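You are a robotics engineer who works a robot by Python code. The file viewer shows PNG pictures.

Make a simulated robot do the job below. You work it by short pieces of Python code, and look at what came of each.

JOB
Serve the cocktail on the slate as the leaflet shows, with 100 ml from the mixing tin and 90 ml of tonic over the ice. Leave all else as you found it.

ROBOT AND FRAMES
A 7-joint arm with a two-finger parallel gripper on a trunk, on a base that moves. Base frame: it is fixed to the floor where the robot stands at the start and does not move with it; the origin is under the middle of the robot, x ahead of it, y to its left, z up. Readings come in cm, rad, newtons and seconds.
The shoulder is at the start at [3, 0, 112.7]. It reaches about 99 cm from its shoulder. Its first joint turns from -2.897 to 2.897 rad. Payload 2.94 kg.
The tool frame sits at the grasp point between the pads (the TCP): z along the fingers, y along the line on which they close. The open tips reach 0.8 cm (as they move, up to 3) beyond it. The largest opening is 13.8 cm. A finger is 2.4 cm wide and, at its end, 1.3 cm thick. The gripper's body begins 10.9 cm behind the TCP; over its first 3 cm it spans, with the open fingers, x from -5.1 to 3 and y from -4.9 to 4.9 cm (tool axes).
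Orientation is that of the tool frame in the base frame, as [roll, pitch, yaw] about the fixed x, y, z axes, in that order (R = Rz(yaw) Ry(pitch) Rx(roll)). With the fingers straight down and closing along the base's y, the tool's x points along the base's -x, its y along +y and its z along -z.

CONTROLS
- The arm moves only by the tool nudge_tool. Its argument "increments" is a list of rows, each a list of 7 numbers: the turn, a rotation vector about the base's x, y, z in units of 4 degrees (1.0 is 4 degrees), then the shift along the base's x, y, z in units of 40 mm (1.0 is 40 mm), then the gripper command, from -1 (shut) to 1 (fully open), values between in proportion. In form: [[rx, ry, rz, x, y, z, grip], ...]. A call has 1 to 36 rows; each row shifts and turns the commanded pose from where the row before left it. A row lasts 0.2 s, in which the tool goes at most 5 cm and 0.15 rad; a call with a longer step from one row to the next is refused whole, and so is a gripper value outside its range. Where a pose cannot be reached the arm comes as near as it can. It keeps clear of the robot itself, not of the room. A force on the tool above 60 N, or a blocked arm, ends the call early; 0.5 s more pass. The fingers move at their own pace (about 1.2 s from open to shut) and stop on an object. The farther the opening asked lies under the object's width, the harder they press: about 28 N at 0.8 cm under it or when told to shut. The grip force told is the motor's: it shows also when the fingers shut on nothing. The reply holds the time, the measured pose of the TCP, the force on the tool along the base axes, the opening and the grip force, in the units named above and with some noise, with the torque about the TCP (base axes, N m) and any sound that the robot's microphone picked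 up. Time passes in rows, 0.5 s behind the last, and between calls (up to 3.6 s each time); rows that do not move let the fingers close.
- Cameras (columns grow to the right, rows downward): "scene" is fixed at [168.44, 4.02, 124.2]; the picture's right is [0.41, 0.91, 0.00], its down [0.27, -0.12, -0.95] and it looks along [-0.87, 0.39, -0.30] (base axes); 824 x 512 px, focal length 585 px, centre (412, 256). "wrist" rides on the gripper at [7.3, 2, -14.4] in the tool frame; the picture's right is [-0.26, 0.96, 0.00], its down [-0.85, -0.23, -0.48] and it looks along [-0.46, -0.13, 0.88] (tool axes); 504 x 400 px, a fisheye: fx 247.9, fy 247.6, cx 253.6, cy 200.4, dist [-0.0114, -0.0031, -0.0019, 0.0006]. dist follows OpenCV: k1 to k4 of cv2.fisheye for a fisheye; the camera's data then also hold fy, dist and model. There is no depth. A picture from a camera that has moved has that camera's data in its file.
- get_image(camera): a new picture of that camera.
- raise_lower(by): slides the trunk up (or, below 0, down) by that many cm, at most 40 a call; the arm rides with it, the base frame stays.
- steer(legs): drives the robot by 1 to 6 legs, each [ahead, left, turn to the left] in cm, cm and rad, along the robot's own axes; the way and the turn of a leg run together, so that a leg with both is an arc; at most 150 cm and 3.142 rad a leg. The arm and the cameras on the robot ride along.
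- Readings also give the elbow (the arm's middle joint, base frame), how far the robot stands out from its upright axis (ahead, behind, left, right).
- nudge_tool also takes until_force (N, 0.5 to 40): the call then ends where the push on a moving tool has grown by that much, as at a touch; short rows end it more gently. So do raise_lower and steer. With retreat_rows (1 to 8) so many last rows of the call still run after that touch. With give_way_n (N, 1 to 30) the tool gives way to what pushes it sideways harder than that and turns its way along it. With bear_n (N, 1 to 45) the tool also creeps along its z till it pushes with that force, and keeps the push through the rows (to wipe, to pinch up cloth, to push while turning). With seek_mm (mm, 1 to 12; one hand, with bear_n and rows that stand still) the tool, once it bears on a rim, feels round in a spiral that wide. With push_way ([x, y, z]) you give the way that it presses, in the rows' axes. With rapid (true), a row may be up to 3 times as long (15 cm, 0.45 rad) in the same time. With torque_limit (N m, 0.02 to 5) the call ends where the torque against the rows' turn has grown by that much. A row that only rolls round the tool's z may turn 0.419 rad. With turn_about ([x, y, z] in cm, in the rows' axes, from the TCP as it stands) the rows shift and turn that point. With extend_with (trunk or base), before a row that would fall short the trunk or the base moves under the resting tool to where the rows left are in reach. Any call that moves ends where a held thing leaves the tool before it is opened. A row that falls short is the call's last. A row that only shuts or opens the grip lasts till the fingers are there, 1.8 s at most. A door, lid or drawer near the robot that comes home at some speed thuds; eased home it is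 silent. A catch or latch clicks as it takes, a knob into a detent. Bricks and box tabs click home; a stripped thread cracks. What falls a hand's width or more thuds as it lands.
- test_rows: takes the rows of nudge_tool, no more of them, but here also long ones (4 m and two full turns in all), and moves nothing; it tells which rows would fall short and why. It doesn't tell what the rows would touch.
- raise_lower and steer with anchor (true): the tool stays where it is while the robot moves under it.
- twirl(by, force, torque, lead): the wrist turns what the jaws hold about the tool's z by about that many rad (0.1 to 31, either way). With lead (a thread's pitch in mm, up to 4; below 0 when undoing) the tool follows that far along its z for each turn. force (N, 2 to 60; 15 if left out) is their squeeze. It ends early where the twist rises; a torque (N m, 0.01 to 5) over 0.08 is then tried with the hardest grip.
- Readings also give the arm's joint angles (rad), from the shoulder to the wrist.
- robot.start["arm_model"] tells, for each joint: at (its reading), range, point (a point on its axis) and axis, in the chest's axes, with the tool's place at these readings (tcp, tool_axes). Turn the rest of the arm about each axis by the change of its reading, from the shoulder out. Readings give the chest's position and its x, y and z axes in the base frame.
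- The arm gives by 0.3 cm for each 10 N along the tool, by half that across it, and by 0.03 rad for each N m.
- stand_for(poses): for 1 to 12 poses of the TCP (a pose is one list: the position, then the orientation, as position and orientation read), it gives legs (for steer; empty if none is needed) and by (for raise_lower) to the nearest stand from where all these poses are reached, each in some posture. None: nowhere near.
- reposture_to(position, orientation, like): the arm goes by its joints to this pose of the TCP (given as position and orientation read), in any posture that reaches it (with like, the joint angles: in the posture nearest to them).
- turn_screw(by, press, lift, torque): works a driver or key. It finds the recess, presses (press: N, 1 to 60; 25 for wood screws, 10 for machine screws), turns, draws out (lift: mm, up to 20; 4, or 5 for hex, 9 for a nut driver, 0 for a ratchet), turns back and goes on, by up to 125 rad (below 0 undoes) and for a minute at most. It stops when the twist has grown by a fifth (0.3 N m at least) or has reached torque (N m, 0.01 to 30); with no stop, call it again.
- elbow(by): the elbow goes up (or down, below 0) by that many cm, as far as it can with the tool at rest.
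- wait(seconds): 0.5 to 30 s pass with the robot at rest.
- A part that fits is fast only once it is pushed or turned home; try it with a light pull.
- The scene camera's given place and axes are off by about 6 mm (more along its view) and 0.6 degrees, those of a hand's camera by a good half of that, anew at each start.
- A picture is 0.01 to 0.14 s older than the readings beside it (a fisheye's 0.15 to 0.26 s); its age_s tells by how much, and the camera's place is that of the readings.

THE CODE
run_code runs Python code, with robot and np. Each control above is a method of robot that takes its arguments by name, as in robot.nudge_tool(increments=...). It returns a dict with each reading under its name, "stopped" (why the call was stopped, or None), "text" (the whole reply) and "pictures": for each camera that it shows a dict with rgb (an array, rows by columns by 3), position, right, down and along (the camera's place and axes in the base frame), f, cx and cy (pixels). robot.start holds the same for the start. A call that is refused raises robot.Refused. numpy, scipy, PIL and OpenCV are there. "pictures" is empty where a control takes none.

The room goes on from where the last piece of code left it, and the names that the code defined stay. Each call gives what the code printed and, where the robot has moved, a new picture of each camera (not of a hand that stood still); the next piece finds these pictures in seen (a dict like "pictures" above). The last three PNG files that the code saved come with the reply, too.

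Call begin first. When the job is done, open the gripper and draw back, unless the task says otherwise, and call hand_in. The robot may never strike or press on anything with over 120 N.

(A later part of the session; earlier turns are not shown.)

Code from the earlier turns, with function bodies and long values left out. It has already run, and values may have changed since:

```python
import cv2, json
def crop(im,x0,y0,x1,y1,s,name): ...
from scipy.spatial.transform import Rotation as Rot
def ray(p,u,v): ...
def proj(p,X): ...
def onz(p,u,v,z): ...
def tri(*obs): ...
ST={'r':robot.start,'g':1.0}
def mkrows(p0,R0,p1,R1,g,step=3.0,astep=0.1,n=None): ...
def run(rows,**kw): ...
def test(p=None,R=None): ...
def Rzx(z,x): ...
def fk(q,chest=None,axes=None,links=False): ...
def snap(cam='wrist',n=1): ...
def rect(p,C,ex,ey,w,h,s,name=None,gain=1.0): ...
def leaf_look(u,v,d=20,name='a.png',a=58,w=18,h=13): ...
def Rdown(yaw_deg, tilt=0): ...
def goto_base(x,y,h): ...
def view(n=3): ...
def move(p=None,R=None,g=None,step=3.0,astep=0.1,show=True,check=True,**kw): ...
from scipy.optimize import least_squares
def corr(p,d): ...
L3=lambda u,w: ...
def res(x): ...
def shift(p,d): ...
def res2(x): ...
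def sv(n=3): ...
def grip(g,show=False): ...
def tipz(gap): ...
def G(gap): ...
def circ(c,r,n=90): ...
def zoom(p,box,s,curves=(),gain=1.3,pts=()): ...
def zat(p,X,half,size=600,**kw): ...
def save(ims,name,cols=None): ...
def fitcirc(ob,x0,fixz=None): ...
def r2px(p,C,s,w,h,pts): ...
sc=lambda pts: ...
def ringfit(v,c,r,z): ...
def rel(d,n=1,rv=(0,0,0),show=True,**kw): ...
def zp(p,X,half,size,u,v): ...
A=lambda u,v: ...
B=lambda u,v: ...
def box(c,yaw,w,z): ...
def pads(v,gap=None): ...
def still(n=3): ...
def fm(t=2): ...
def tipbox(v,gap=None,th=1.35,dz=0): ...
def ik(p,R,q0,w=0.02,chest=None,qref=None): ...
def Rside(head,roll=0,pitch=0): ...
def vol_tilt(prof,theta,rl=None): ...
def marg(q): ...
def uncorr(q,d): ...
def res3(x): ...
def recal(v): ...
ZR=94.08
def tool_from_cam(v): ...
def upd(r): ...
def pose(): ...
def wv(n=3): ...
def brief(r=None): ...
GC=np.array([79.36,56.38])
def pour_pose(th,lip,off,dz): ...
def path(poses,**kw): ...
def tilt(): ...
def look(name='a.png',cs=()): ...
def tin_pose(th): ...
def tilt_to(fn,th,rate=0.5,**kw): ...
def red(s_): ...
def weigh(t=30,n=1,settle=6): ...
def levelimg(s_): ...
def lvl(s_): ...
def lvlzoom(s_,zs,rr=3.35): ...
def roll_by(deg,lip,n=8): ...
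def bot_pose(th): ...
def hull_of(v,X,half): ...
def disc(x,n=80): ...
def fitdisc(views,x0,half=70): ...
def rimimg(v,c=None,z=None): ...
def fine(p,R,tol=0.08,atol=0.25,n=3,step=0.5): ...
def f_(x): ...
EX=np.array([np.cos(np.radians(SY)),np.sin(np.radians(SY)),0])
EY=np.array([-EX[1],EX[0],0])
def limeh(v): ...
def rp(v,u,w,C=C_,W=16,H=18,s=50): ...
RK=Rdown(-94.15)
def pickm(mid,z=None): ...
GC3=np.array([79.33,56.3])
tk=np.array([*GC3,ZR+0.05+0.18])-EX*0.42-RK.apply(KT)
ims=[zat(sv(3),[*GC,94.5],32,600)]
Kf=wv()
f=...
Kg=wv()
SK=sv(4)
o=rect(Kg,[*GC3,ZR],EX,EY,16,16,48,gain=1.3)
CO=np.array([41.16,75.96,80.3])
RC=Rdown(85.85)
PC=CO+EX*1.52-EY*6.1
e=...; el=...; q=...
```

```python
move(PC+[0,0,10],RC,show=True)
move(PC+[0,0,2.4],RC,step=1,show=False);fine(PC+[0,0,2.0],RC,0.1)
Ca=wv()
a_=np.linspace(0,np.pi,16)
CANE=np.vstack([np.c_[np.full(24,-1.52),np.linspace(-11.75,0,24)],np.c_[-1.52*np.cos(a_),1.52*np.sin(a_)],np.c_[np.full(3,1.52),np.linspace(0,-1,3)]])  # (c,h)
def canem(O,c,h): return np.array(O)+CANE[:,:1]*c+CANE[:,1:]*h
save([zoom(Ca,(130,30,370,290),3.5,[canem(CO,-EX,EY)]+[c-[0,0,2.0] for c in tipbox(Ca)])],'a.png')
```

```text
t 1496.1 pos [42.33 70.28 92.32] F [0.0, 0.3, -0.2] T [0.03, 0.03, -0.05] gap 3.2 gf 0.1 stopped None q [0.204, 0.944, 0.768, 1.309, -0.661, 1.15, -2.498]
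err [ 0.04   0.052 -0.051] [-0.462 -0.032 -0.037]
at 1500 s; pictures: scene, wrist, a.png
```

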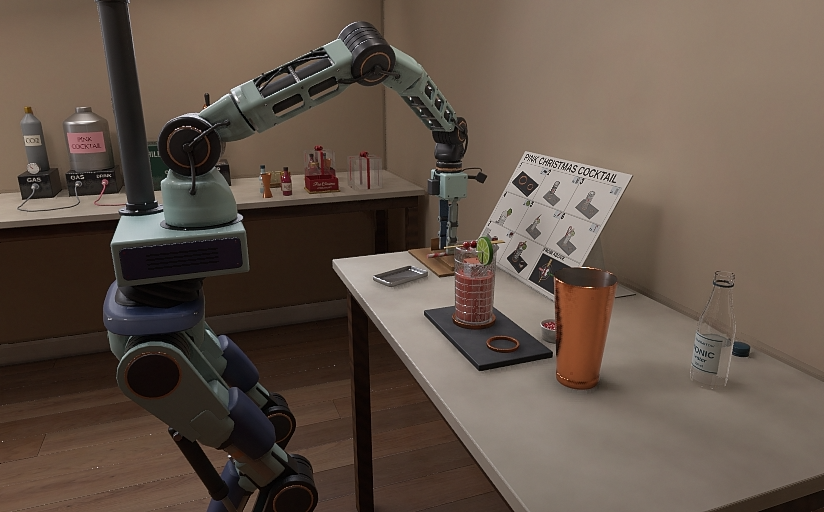

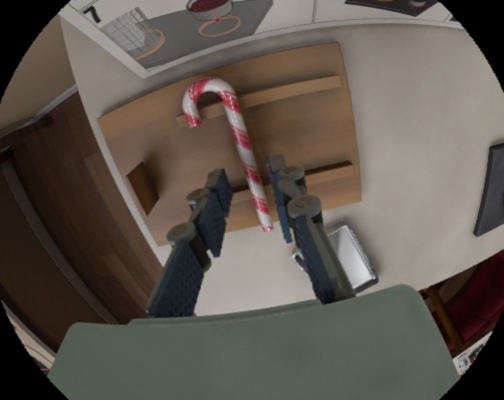

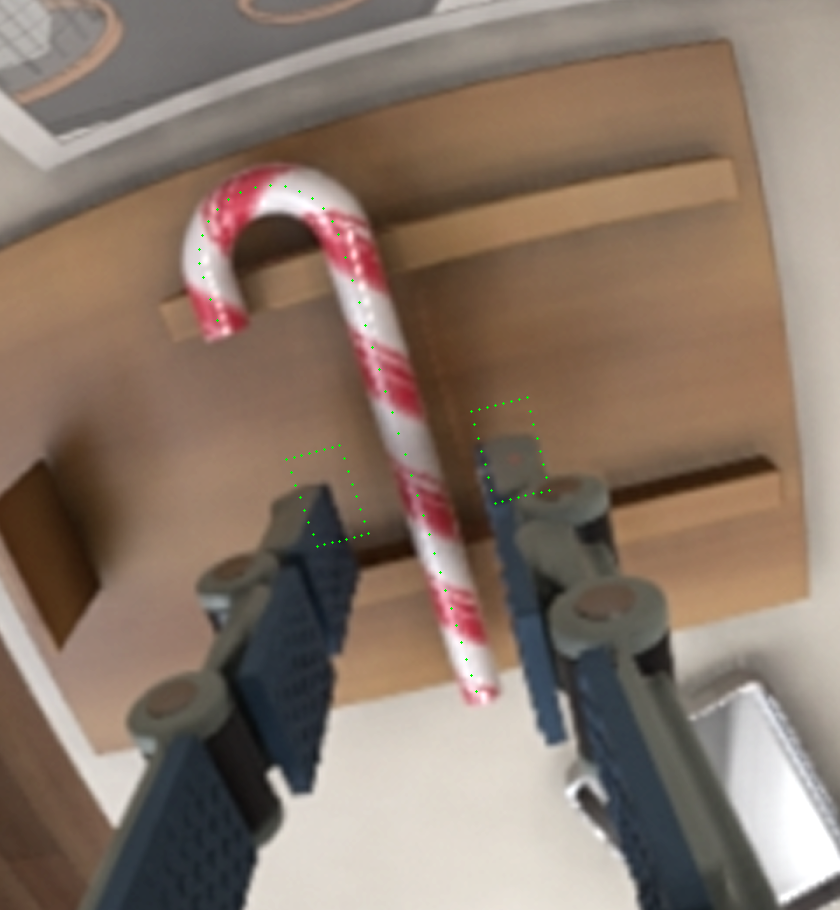

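```python
PC=PC+[0.1,0.2,0]
r=move(PC,RC,step=0.25,until_force=3);fm(1);print(pose()[0]-PC)
grip(G(1.7));r=grip(G(0.3));print(r['finger_gap'],r['gripper_force']);fm(2)
r=still(4);print(r['finger_gap'],r['gripper_force'])
Cb=wv();PC0,RC0=pose()
rel([0,0,0.6],3,show=False);Cc=wv(2)
rel([0,-0.5,4.4],10);Cd=wv()
save([zoom(v,(150,40,310,260),3.7) for v in (Cb,Cc,Cd)],'a.png')
```

```text
t 1502.1 pos [42.48 70.12 82.18] F [-0.5, -0.1, -0.5] T [-0.01, -0.01, -0.01] gap 3.2 gf 0.2 stopped None q [0.173, 1.08, 0.682, 1.351, -0.738, 0.963, -2.447]
mean F [0.03, -0.04, -0.03] gap 3.2 gf 0.0 pos [42.12, 70.0, 82.11]
[0.14  0.135 0.05 ]
0.99 18.2
mean F [-0.03, 0.02, 0.06] gap 0.99 gf 17.2 pos [42.12, 70.0, 82.11]
0.99 18.5
t 1512.2 pos [42.27 69.63 87.22] F [0.1, -0.1, -0.5] T [-0.01, -0.02, 0.04] gap 0.99 gf 17.9 stopped None q [0.204, 0.995, 0.738, 1.375, -0.71, 1.037, -2.452]
at 1513 s; pictures: scene, wrist, a.png
```

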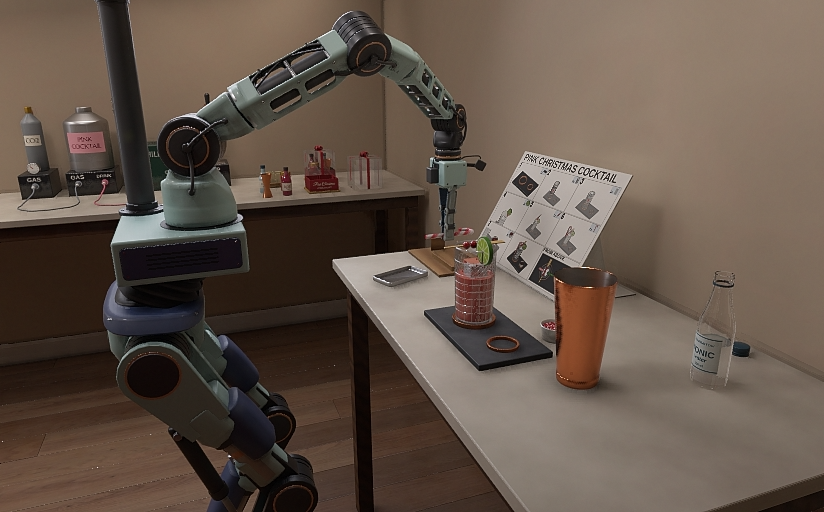

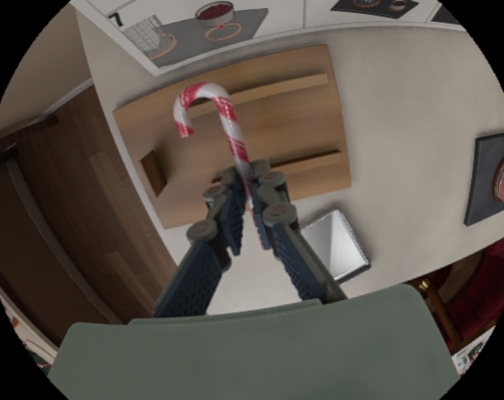

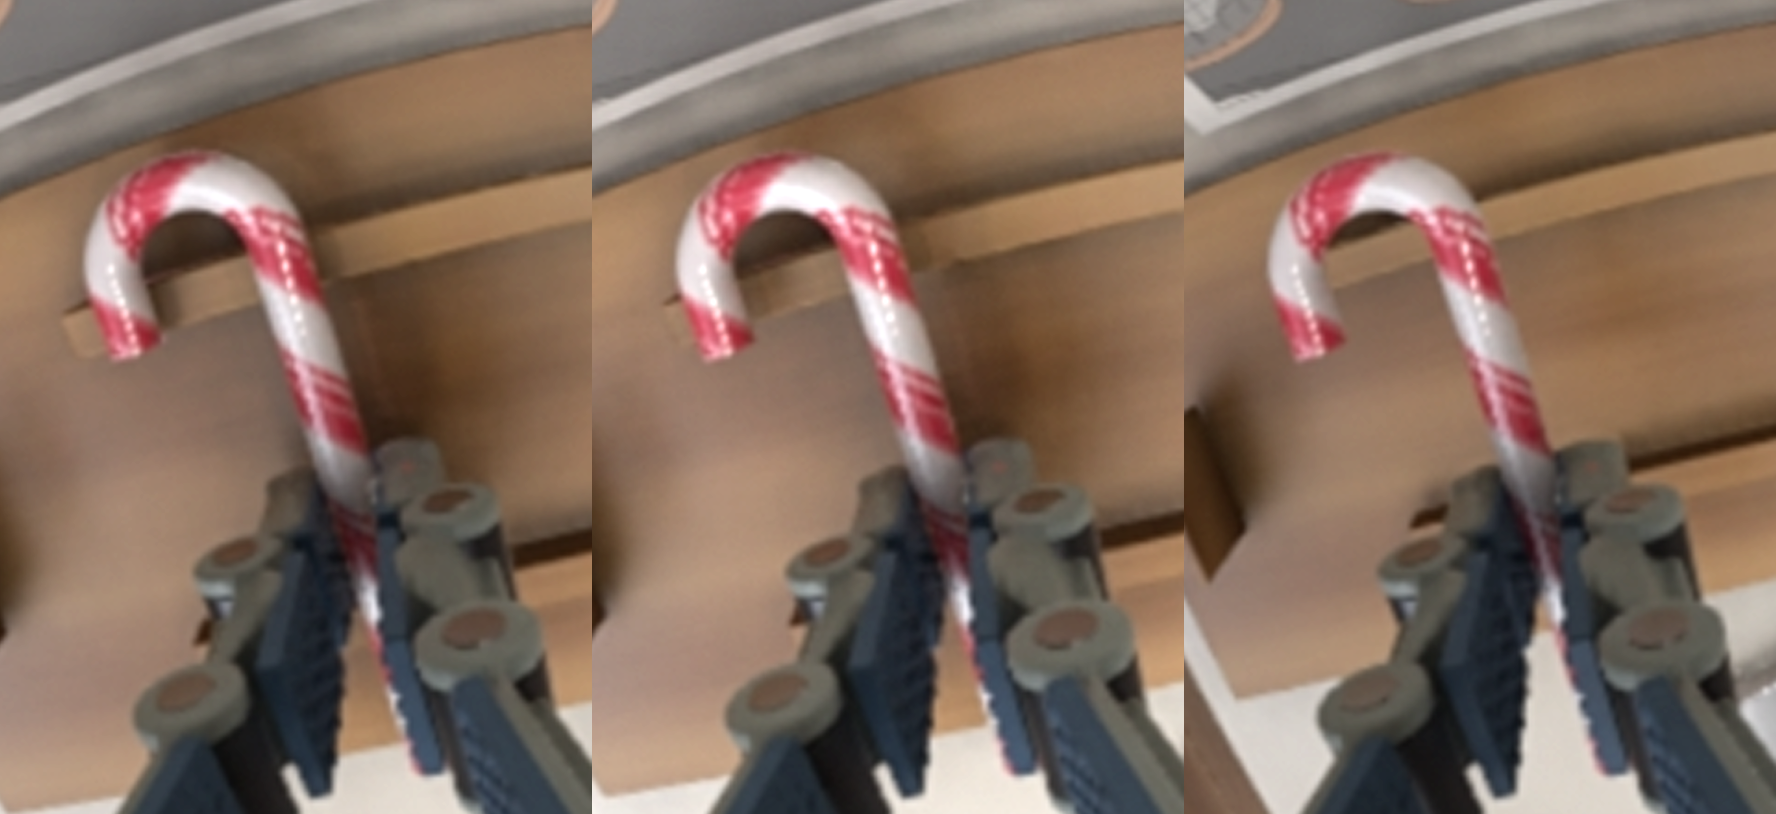

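```python
OT=np.array([RC0.inv().apply(CO-PC0)[0],-1.52,1.9]);print(OT)
move([46,66,102],RC,step=2,show=False)
move([58,58,124],Rdown(75),step=2.5,show=False)
goto_base(82,-4,1.53);print(ST['r']['robot x, y, heading'],ST['r']['chest position'])
upd(robot.raise_lower(by=-11));brief()
pt=np.array([106,54,112.]);Rt_=Rside(98)
q,e,el=ik(pt,Rt_,[0.5,0.25,-0.25,2.1,-1.0,-1.2,-2.5]);print(q,e)
qa=np.array(ST['r']['joint angles'])
for t_ in np.linspace(0,1,7): print(fk(qa+(q-qa)*t_)[0])
```

```text
[ 5.738 -1.52   1.9  ]
t 1520.6 pos [ 87.3   45.44 124.24] F [0.0, 1.2, -0.1] T [0.04, 0.0, -0.02] gap 0.99 gf 17.4 stopped None q [0.744, 0.354, 0.974, 1.286, -0.293, 1.644, -2.751]
[81.96, -4.06, 1.517] [82.03, -4.13, 112.49]
t 1522.5 pos [ 87.31  45.56 113.27] F [-0.6, 0.0, -0.3] T [-0.01, 0.01, -0.02] gap 0.99 gf 17.7 stopped None q [0.74, 0.353, 0.97, 1.283, -0.293, 1.648, -2.752]
[ 0.504  0.281 -0.251  2.114 -1.04  -1.195 -2.467] 3.102725960138661e-05
[ 86.921  45.478 113.346]
[ 95.079  54.271 108.803]
[103.15   60.15  107.301]
[108.724  63.035 107.714]
[110.777  62.985 108.821]
[109.533  59.966 110.12 ]
[106.  54. 112.]
at 1522 s; pictures: scene, wrist
```

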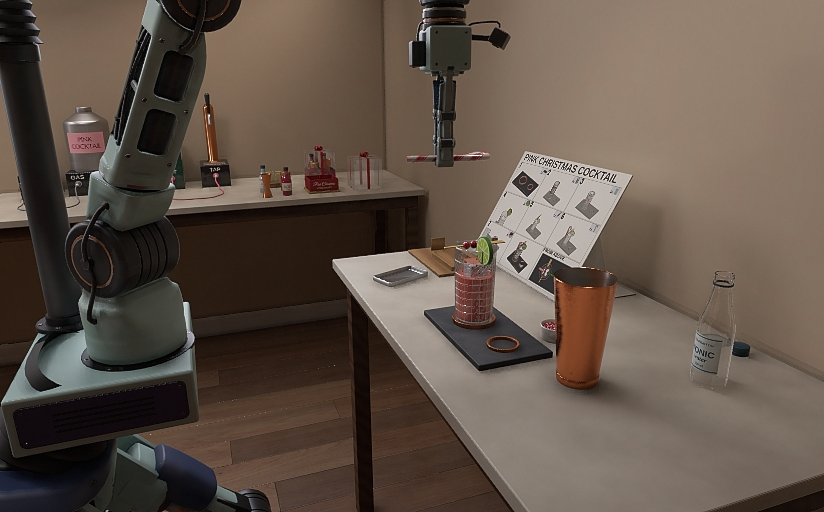

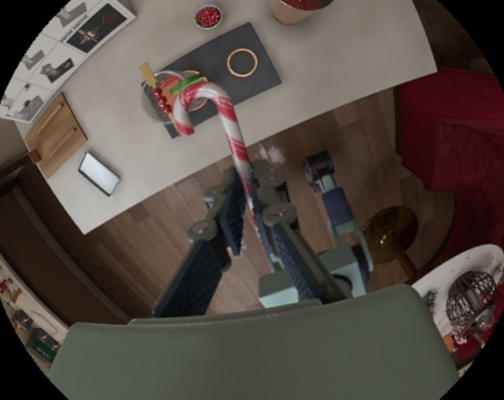

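```python
r=upd(robot.reposture_to(position=[float(x) for x in pt],orientation=[float(x) for x in Rt_.as_euler('xyz')],like=[float(x) for x in q]));brief()
RH=Rside(98)
move([112,56,100],RH,step=1.5,show=False);T1=wv()
move([115,57,93],RH,step=1.5,show=True);T2=wv();STn=sv(4)
def caneh(v): 
    return v['tR'].apply(canem(OT,np.array([0,-1,0]),np.array([1,0,0])))+v['tp']
TC2=np.array([103.95,61.0])
save([zoom(v,(80,30,320,330),2.6,[caneh(v),circ([*TC2,95.07],4.62)]) for v in (T1,T2)]+[zoom(STn,(540,230,680,400),4.6,[caneh(T2),circ([*TC2,95.07],4.62)])],'a.png')
```

```text
Traceback (most recent call last):
  File "code80", line 2, in <module>
    r=upd(robot.reposture_to(position=[float(x) for x in pt],orientation=[float(x) for x in Rt_.as_euler('xyz')],like=[float(x) for x in q]));brief()
          ~~~~~~~~~~~~~~~~~~^^^^^^^^^^^^^^^^^^^^^^^^^^^^^^^^^^^^^^^^^^^^^^^^^^^^^^^^^^^^^^^^^^^^^^^^^^^^^^^^^^^^^^^^^^^^^^^^^^^^^^^^^^^^^^^^
Refused: it found no way there; nothing moved
at 1522 s; pictures: scene, wrist
```

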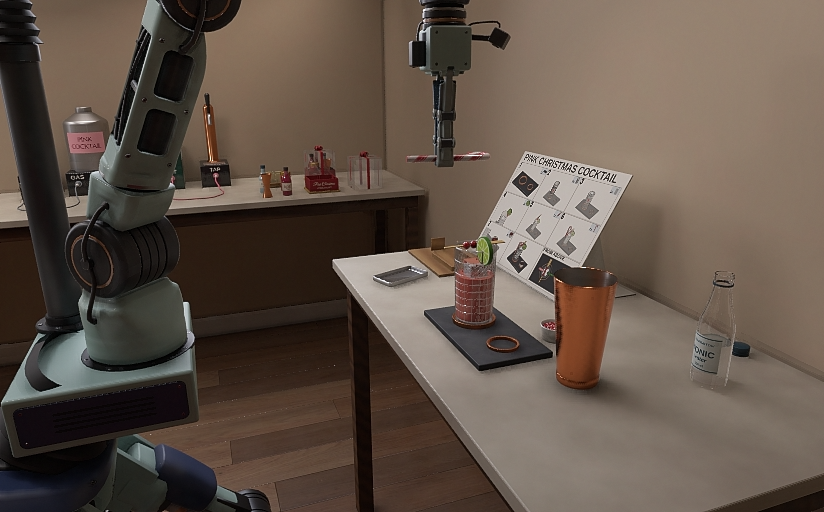

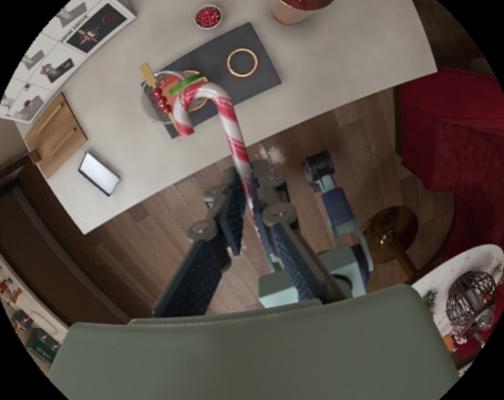

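```python
def hop(q):
    p,R=fk(q)
    r=upd(robot.reposture_to(position=[float(x) for x in p],orientation=[float(x) for x in R.as_euler('xyz')],like=[float(x) for x in q]));brief()
qm=(qa+q)/2;qm[1]-=0.1;print(fk(qm)[0]);hop(qm);hop(q)
RH=Rside(98)
move([112,56,104],RH,step=1.5,show=False);T1=wv()
move([115,57,93],RH,step=1.5,show=True);T2=wv();STn=sv(4)
def caneh(v): 
    return v['tR'].apply(canem(OT,np.array([0,-1,0]),np.array([1,0,0])))+v['tp']
TC2=np.array([103.95,61.0])
save([zoom(v,(80,30,320,330),2.6,[caneh(v),circ([*TC2,95.07],4.62)]) for v in (T1,T2)]+[zoom(STn,(540,230,680,400),4.6,[caneh(T2),circ([*TC2,95.07],4.62)])],'a.png')
```

```text
[108.125  62.28  114.347]
t 1524.9 pos [108.56  62.37 114.41] F [0.2, 0.1, 0.1] T [-0.02, 0.02, 0.01] gap 0.99 gf 17.8 stopped None q [0.67, 0.222, 0.417, 1.703, -0.731, 0.23, -2.553]
t 1527.7 pos [106.5   54.07 112.07] F [-1.0, 0.1, -0.5] T [0.01, 0.02, -0.01] gap 0.99 gf 18.1 stopped None q [0.508, 0.279, -0.248, 2.114, -1.044, -1.19, -2.464]
t 1531.9 pos [115.39  56.97  93.04] F [0.1, -0.2, -0.1] T [-0.01, 0.05, -0.01] gap 0.99 gf 17.7 stopped None q [0.63, 0.866, -0.239, 1.827, -0.963, -1.452, -2.66]
at 1532 s; pictures: scene, wrist, a.png
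```

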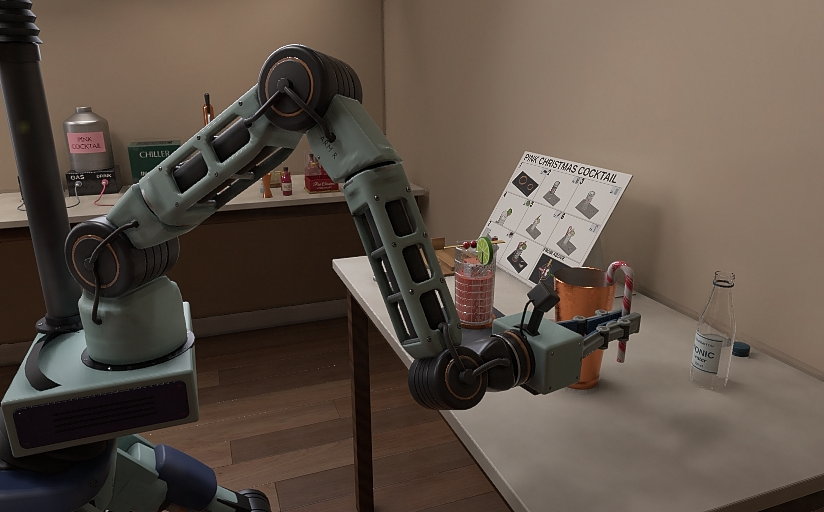

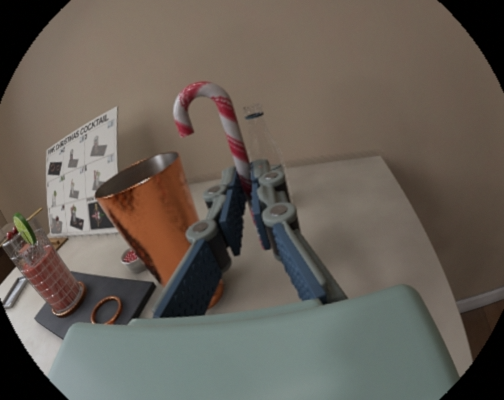

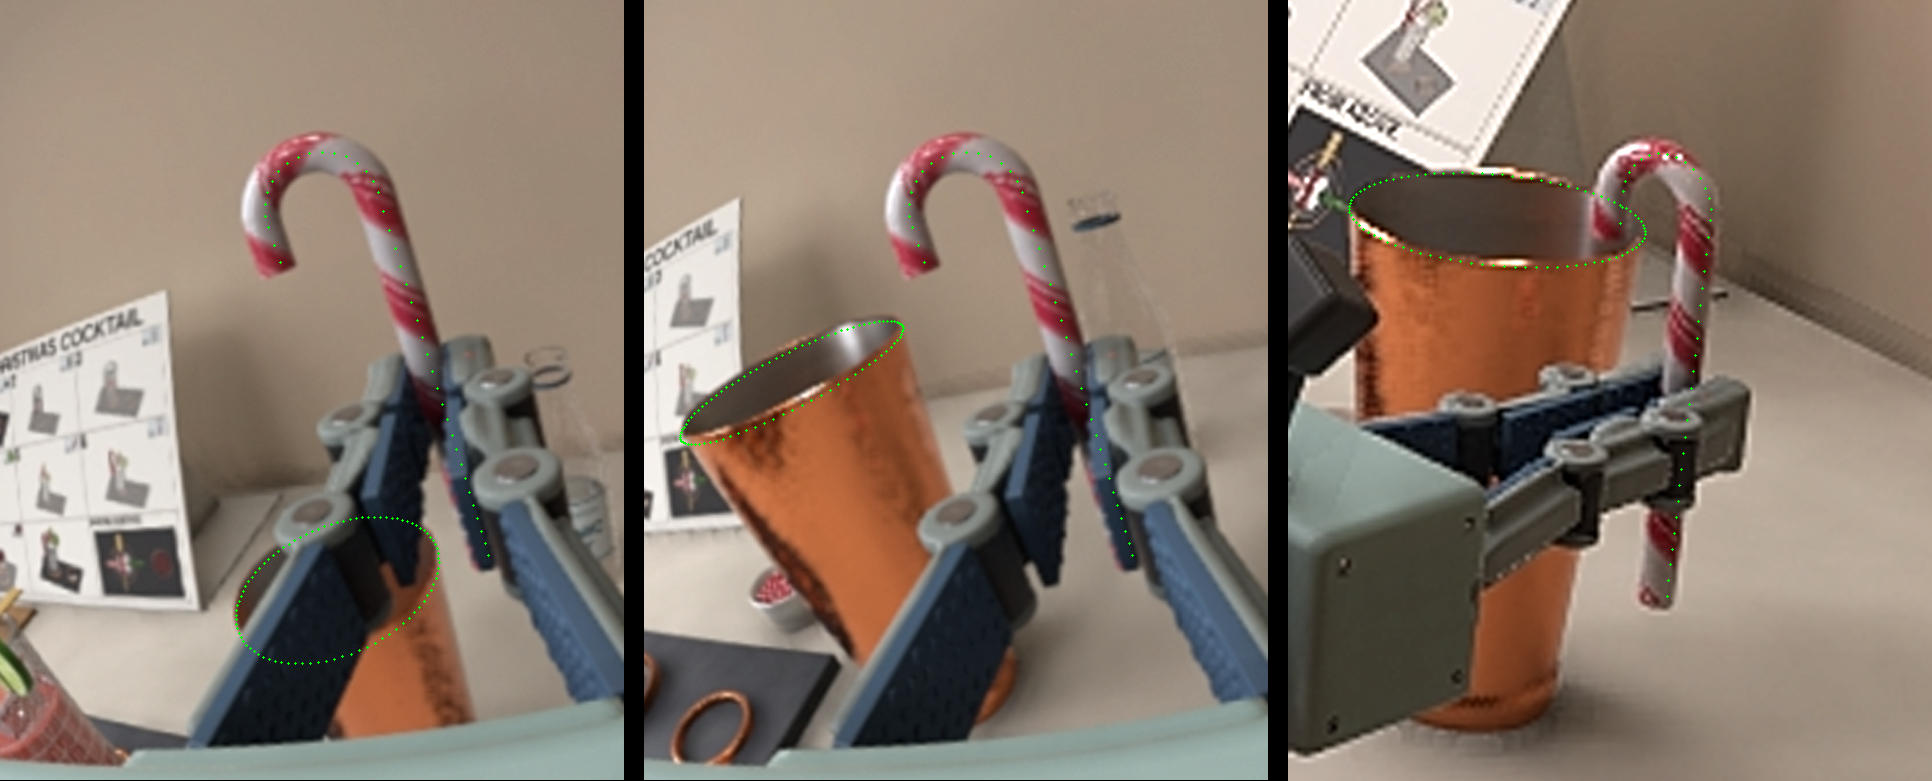

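```python
OT[0]=5.8
RH2=Rside(98,-7);er=np.array([np.cos(np.radians(8)),np.sin(np.radians(8)),0])
Oh=np.array([*TC2,95.07-1.0])+er*4.58;ph=Oh-RH2.apply(OT);print(ph)
move(ph+er*2+[0,0,3.5],RH2,step=1,show=False)
move(ph+[0,0,3.0],RH2,step=0.6,show=False);fine(ph+[0,0,2.6],RH2,0.12)
Ta=wv();Sa=sv(3)
r=move(ph+[0,0,0.35],RH2,step=0.25,until_force=2.5);fm(2);print(pose()[0]-ph)
Tb=wv();Sb=sv(3)
save([zoom(Ta,(130,50,290,250),3.5),zoom(Tb,(130,50,290,250),3.5),zoom(Sb,(550,245,660,395),4.6)],'a.png')
```

```text
[110.944  60.064  88.498]
err [-0.07 -0.02 -0.02] [ 0.001 -0.078  0.027]
t 1538.8 pos [111.24  59.96  89.07] F [0.4, 0.5, 0.3] T [-0.06, 0.01, -0.01] gap 0.99 gf 18.3 stopped None q [0.541, 0.946, -0.211, 1.834, -0.846, -1.452, -2.876]
mean F [-0.02, -0.15, -0.18] gap 0.99 gf 17.4 pos [110.75, 59.76, 88.81]
[ 0.303 -0.111  0.579]
at 1541 s; pictures: scene, wrist, a.png
```

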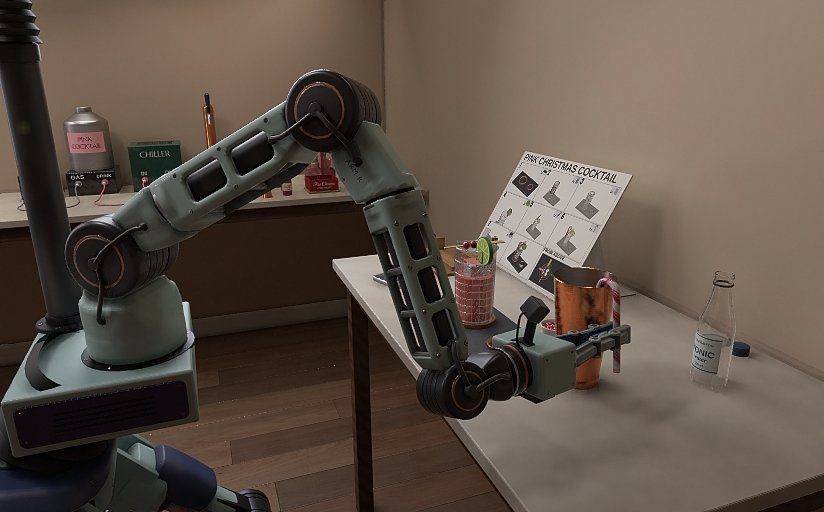

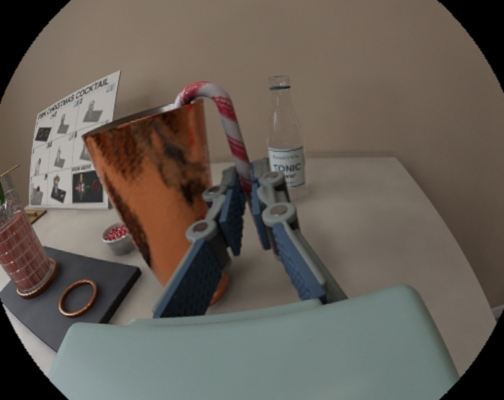

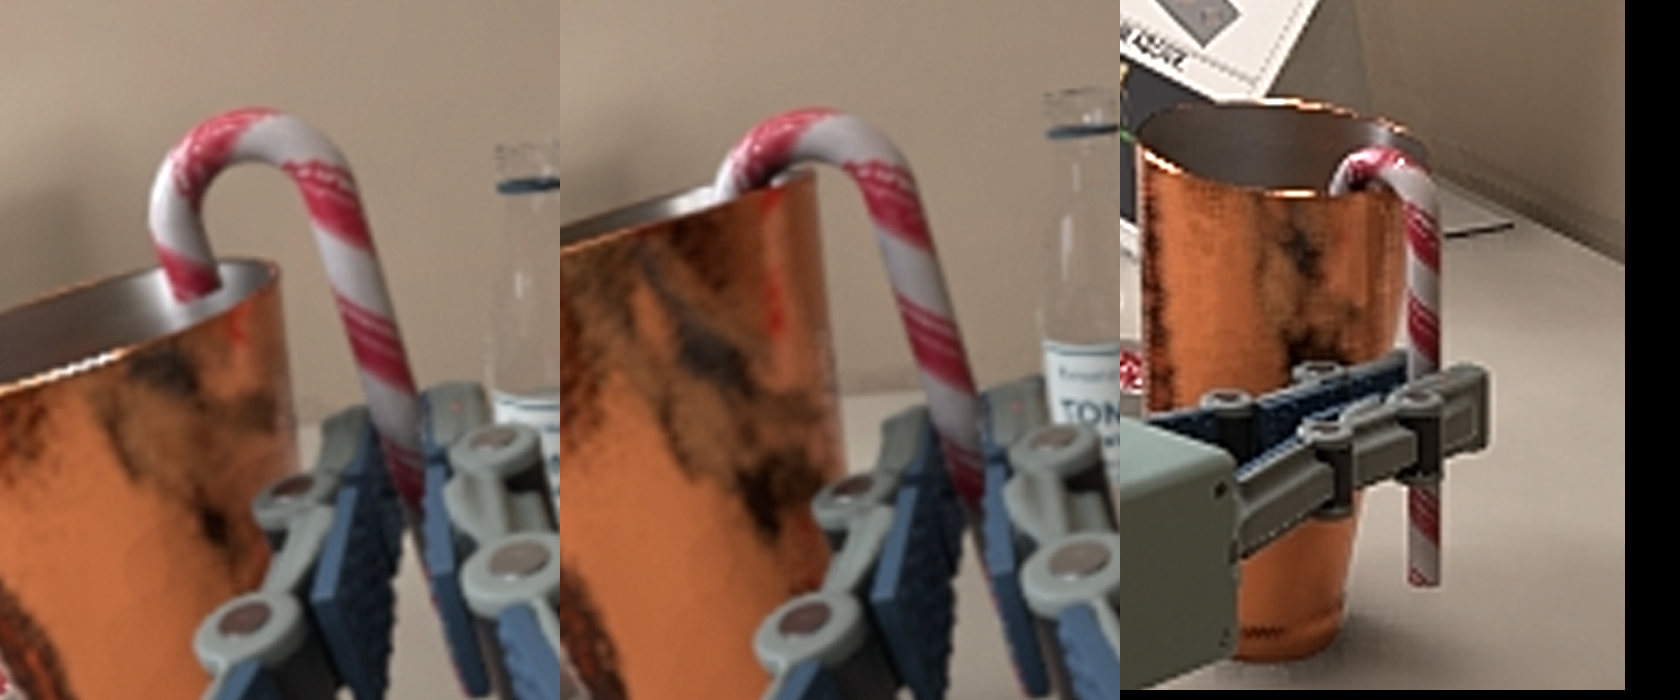

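```python
for i in range(4):
    rel([-0.04,0,-0.11],2,show=False);f=fm(3);print(pose()[0]-ph)
    if f[2]>0.12 or np.linalg.norm(f)>0.6 or pose()[0][2]-ph[2]<0.2: break
Tb=wv()
grip(G(1.55));fm(2)
Tc=wv();Sc=sv(3)
save([zoom(Tb,(130,50,290,250),3.5),zoom(Tc,(130,50,290,250),3.5),zoom(Sc,(550,245,660,395),4.6)],'a.png')
```

```text
mean F [-0.03, -0.05, -0.2] gap 0.99 gf 17.6 pos [110.69, 59.93, 88.81]
[ 0.09  -0.087  0.295]
mean F [0.02, 0.28, 2.33] gap 0.99 gf 17.8 pos [110.78, 59.79, 88.6]
[ 0.078 -0.081  0.268]
mean F [0.07, 0.01, -0.02] gap 1.52 gf 0.0 pos [110.68, 59.81, 88.45]
at 1552 s; pictures: scene, wrist, a.png
```

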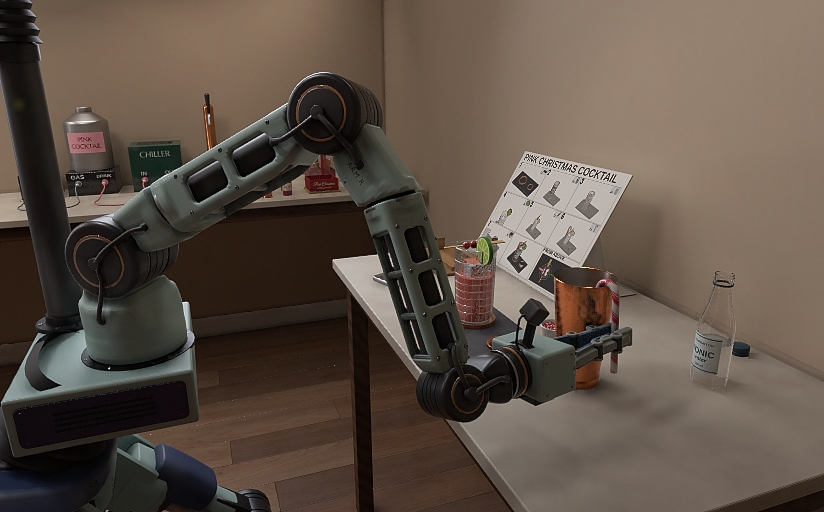

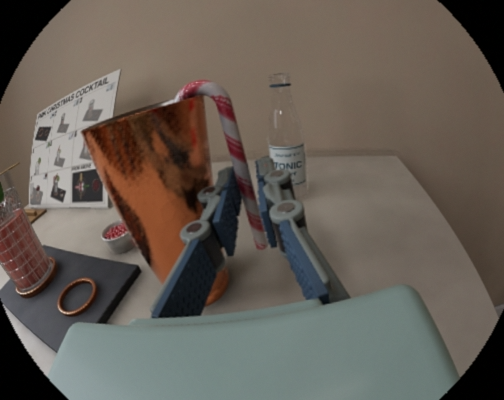

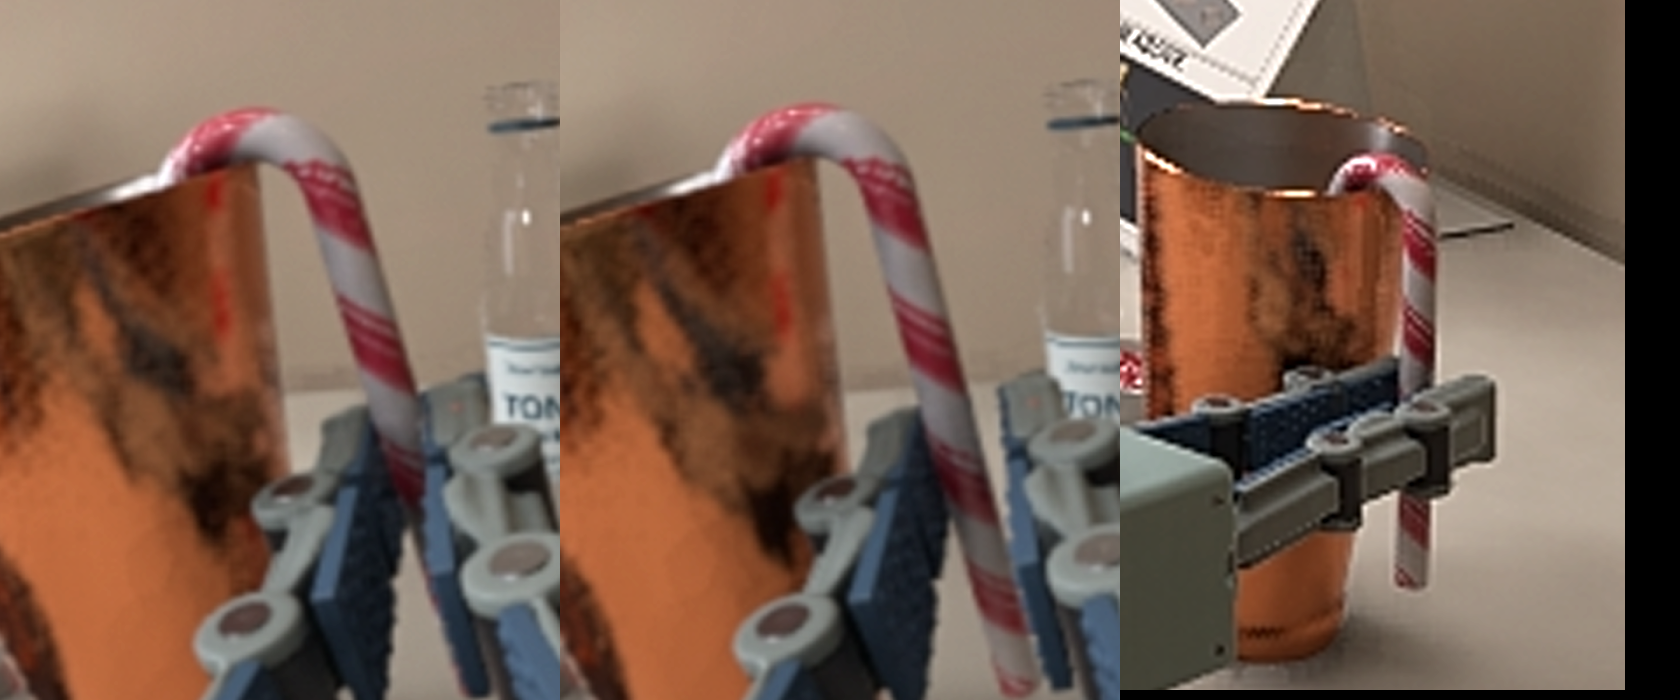

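```python
zh=RH2.apply([0,0,1]);ims=[]
for d,n in ((1.2,10),(1.2,10),(1.2,10),(3,8)):
    rel(-zh*d,n,show=False);upd(robot.wait(seconds=1));ims.append(zoom(sv(2),(550,245,660,395),4))
Td=wv();Sd=sv(4)
save(ims,'b.png');save([zoom(Td,(130,50,290,270),4)],'a.png')
```

```text
at 1565 s; pictures: scene, wrist, b.png, a.png
```

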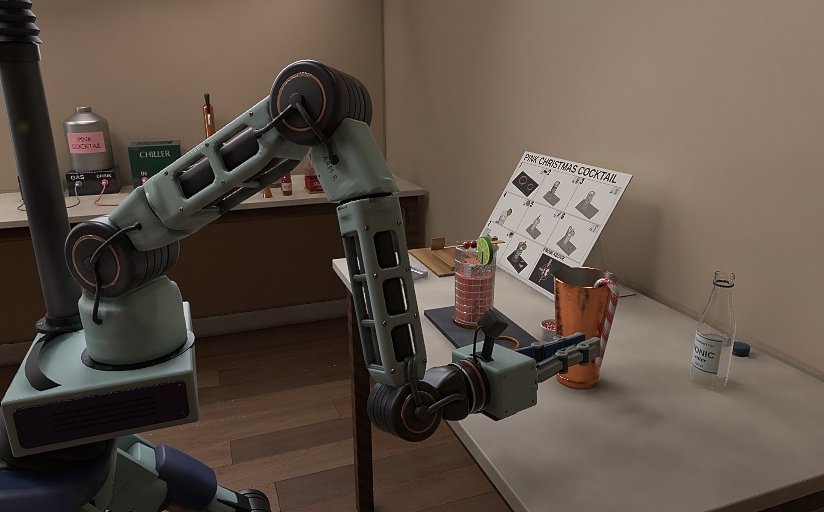

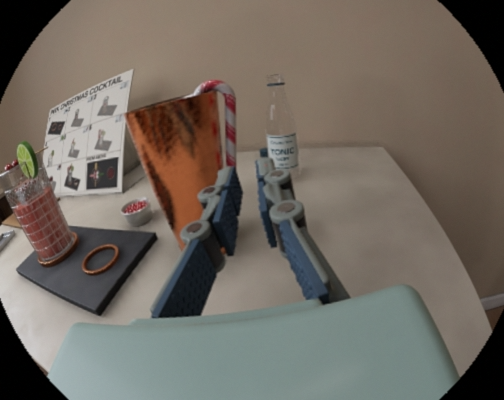

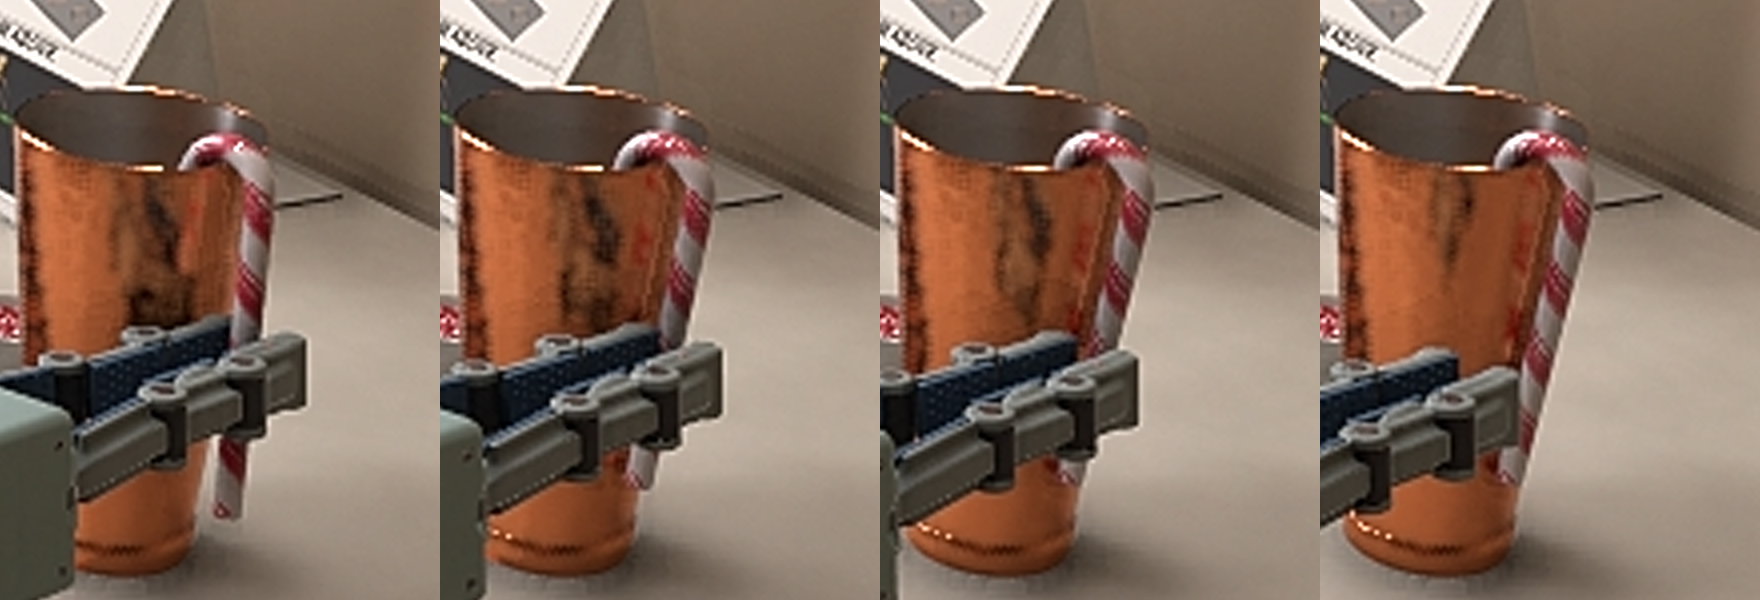

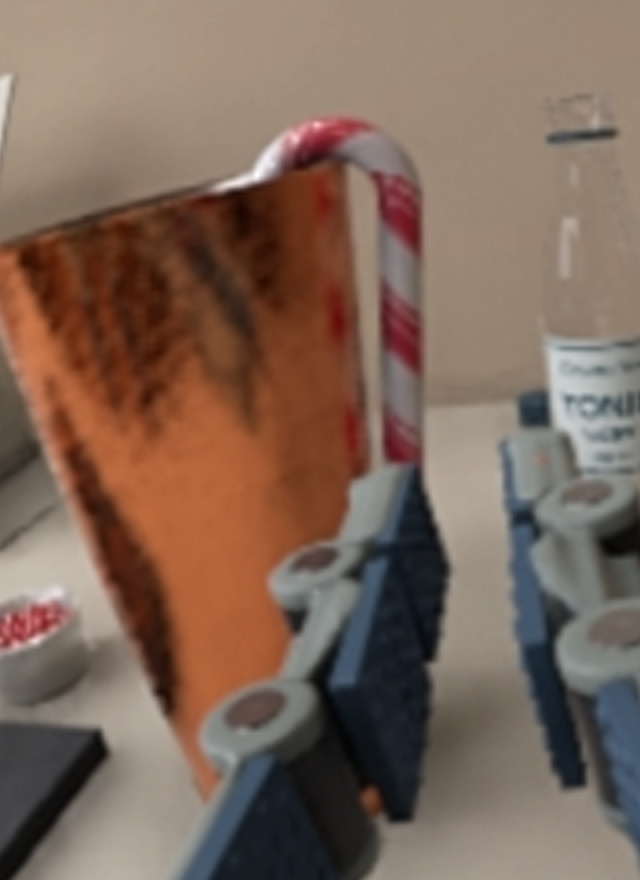

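```python
p,R=pose();move(p+[1.5,-1,1],Rside(98),g=1,step=1,show=False);Te=wv()
move([110,52,104],Rside(98),step=2,show=False)
move([106,54,114],Rside(98),step=2,show=False)
qa=np.array(ST['r']['joint angles']);q,e,el=ik(np.array([98,42,113.]),Rdown(5),[0.4,0.3,0,1.3,0,1.5,-2.1]);print(q,e)
for t_ in np.linspace(0,1,5): print(fk(qa+(q-qa)*t_)[0])
qm=(qa+q)/2;qm[1]-=0.1;hop(qm);hop(q)
upd(robot.raise_lower(by=11))
goto_base(84,4,1.52);print(ST['r']['robot x, y, heading'],ST['r']['chest position'])
move([103,61,106],Rdown(8),show=False);U1=wv()
move([109,61,103],Rdown(8),show=True);U2=wv();SU=sv(4)
save([rect(v,[107,61.5,95.3],[1,0,0],[0,1,0],16,14,45,gain=1.3) for v in (U1,U2)]+[zoom(Te,(130,50,290,270),3),zoom(SU,(550,245,660,395),4.2)],'a.png',2)
```

```text
[ 0.33   0.213  0.038  1.333 -0.008  1.595 -2.   ] 7.266220959101761e-05
[105.795  53.779 113.893]
[117.604  57.512 113.572]
[121.185  54.843 111.928]
[113.408  49.565 109.941]
[ 98.  42. 113.]
t 1573.3 pos [121.03  53.69 118.52] F [-0.2, -1.2, -0.2] T [0.0, -0.01, -0.01] gap 13.8 gf 0.0 stopped None q [0.447, 0.126, -0.073, 1.719, -0.557, 0.215, -2.19]
t 1575.6 pos [ 97.97  41.99 112.95] F [0.1, 0.6, 0.4] T [-0.01, -0.01, -0.02] gap 13.8 gf 0.1 stopped None q [0.356, 0.209, 0.072, 1.339, -0.016, 1.588, -1.997]
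t 1578.8 pos [100.14  50.1  123.85] F [-0.3, -0.2, 0.0] T [0.01, 0.02, 0.0] gap 13.8 gf 0.0 stopped None q [0.332, 0.215, 0.037, 1.333, -0.009, 1.595, -2.004]
[83.59, 4.17, 1.521] [84.11, 4.03, 112.49]
t 1582.5 pos [108.7   60.93 103.3 ] F [-0.5, -0.7, -0.9] T [0.01, -0.02, -0.05] gap 13.8 gf 0.0 stopped None q [0.405, 0.672, 0.045, 1.229, -0.03, 1.243, -2.119]
at 1583 s; pictures: scene, wrist, a.png
```

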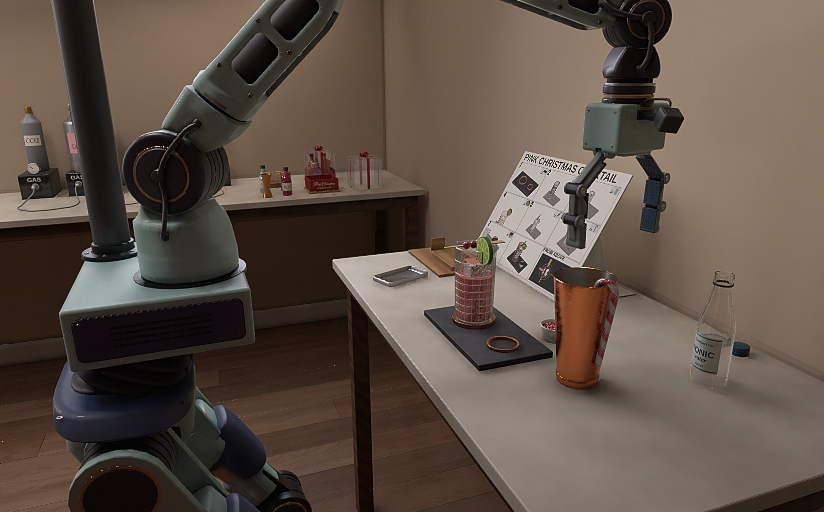

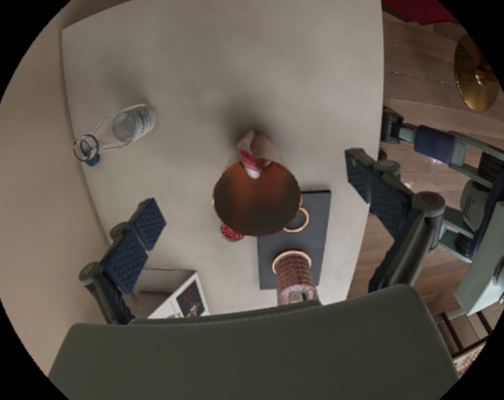

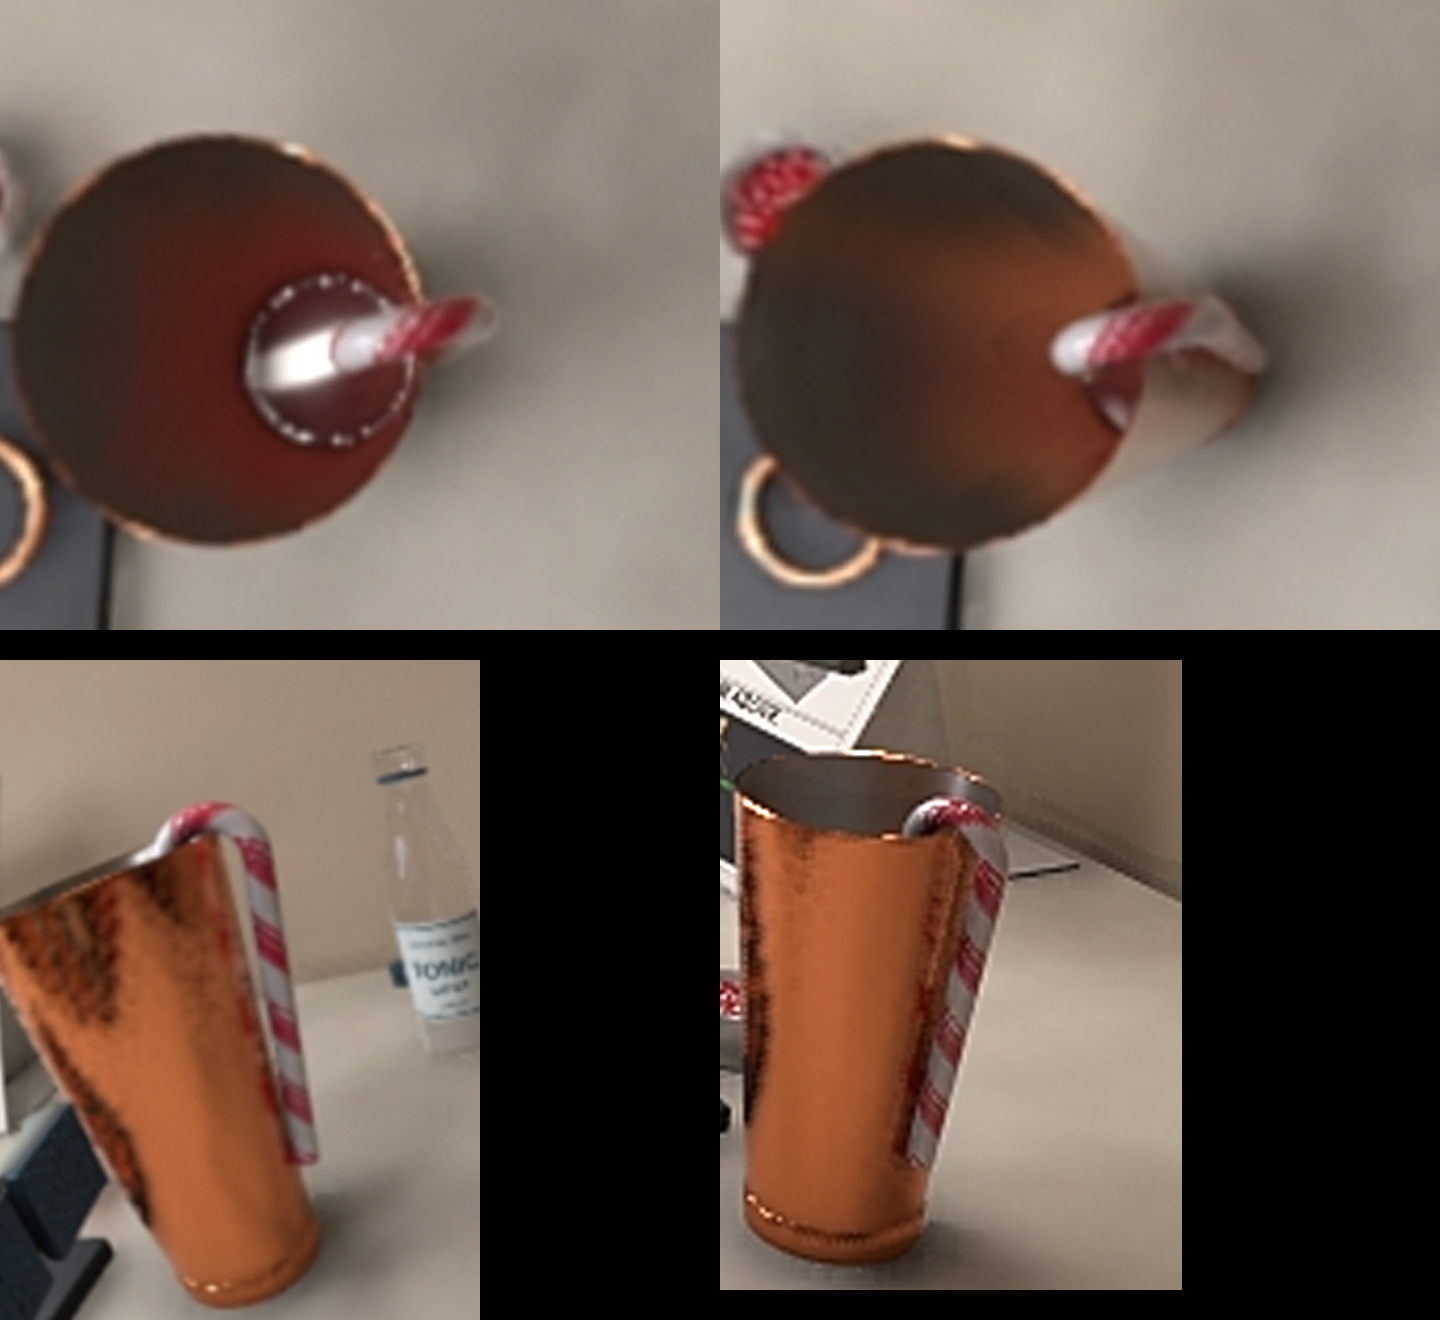

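```python
a_=np.linspace(0,np.pi,80)
CD=np.vstack([np.c_[np.full(240,-1.52),np.linspace(-11.75,0,240)],np.c_[-1.52*np.cos(a_),1.52*np.sin(a_)][1:],np.c_[np.full(20,1.52),np.linspace(0,-1,20)][1:]])
def cframe(x):
    R=Rot.from_euler('yxz',[x[4],x[5],x[3]],degrees=True);return x[:3],R.apply([-1,0,0]),R.apply([0,0,1])
def cpts(x,D=CD):
    O,c,h=cframe(x);return O+D[:,:1]*c+D[:,1:]*h
rq=lambda v,u,w:rp(v,u,w,[107,61.5,95.3],16,14,45)[1:]
OBc=[(U1,[rq(U1,356,348),rq(U1,412,333),rq(U1,465,321)],None),(U2,[rq(U2,360,349),rq(U2,415,330),rq(U2,478,320)],rq(U2,528,352)),
(Te,[(130+u/3,50+w/3) for u,w in [(178,172),(210,155),(254,200),(270,290),(286,390)]],(130+301/3,50+500/3)),(SU,[(550+u/4.2,245+w/4.2) for u,w in [(198,166),(232,152),(270,220),(250,300),(222,410)]],(550+200/4.2,245+500/4.2))]
def fc(x):
    P=cpts(x);r=[]
    for v,pts,end in OBc:
        uv=proj(v,P)
        for q in pts:
            d=np.linalg.norm(uv-q,axis=1);i=min(d.argmin(),len(d)-2);tt=uv[i+1]-uv[i];tt/=np.linalg.norm(tt);e=np.array(q)-uv[i];r.append(e[0]*tt[1]-e[1]*tt[0])
        if end is not None: r+=list(uv[0]-end)
    return np.array(r)
sC=least_squares(fc,[108.3,61.1,94.1,13,9,0],diff_step=1e-4,loss='soft_l1');XC=sC.x;print(XC,sC.fun.round(1))
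save([zat(v,XC[:3]-[0,0,dz],h,600,curves=[cpts(XC,CANE)]) for v,dz,h in ((U1,0,35),(U2,0,35),(Te,5,100),(SU,5,70))],'a.png',2)
```

```text
[108.3    61.149  94.29   13.507   9.332   1.72 ] [-0.3  0.1  0.  -1.1 -0.   0.2 -0.6 -0.6  1.  -0.5  0.2 -0.6 -0.7  0.5 -0.1 -0.4 -0.1 -0.2 -0.3 -0.3 -0.4 -0.2]
at 1583 s; pictures: a.png
```

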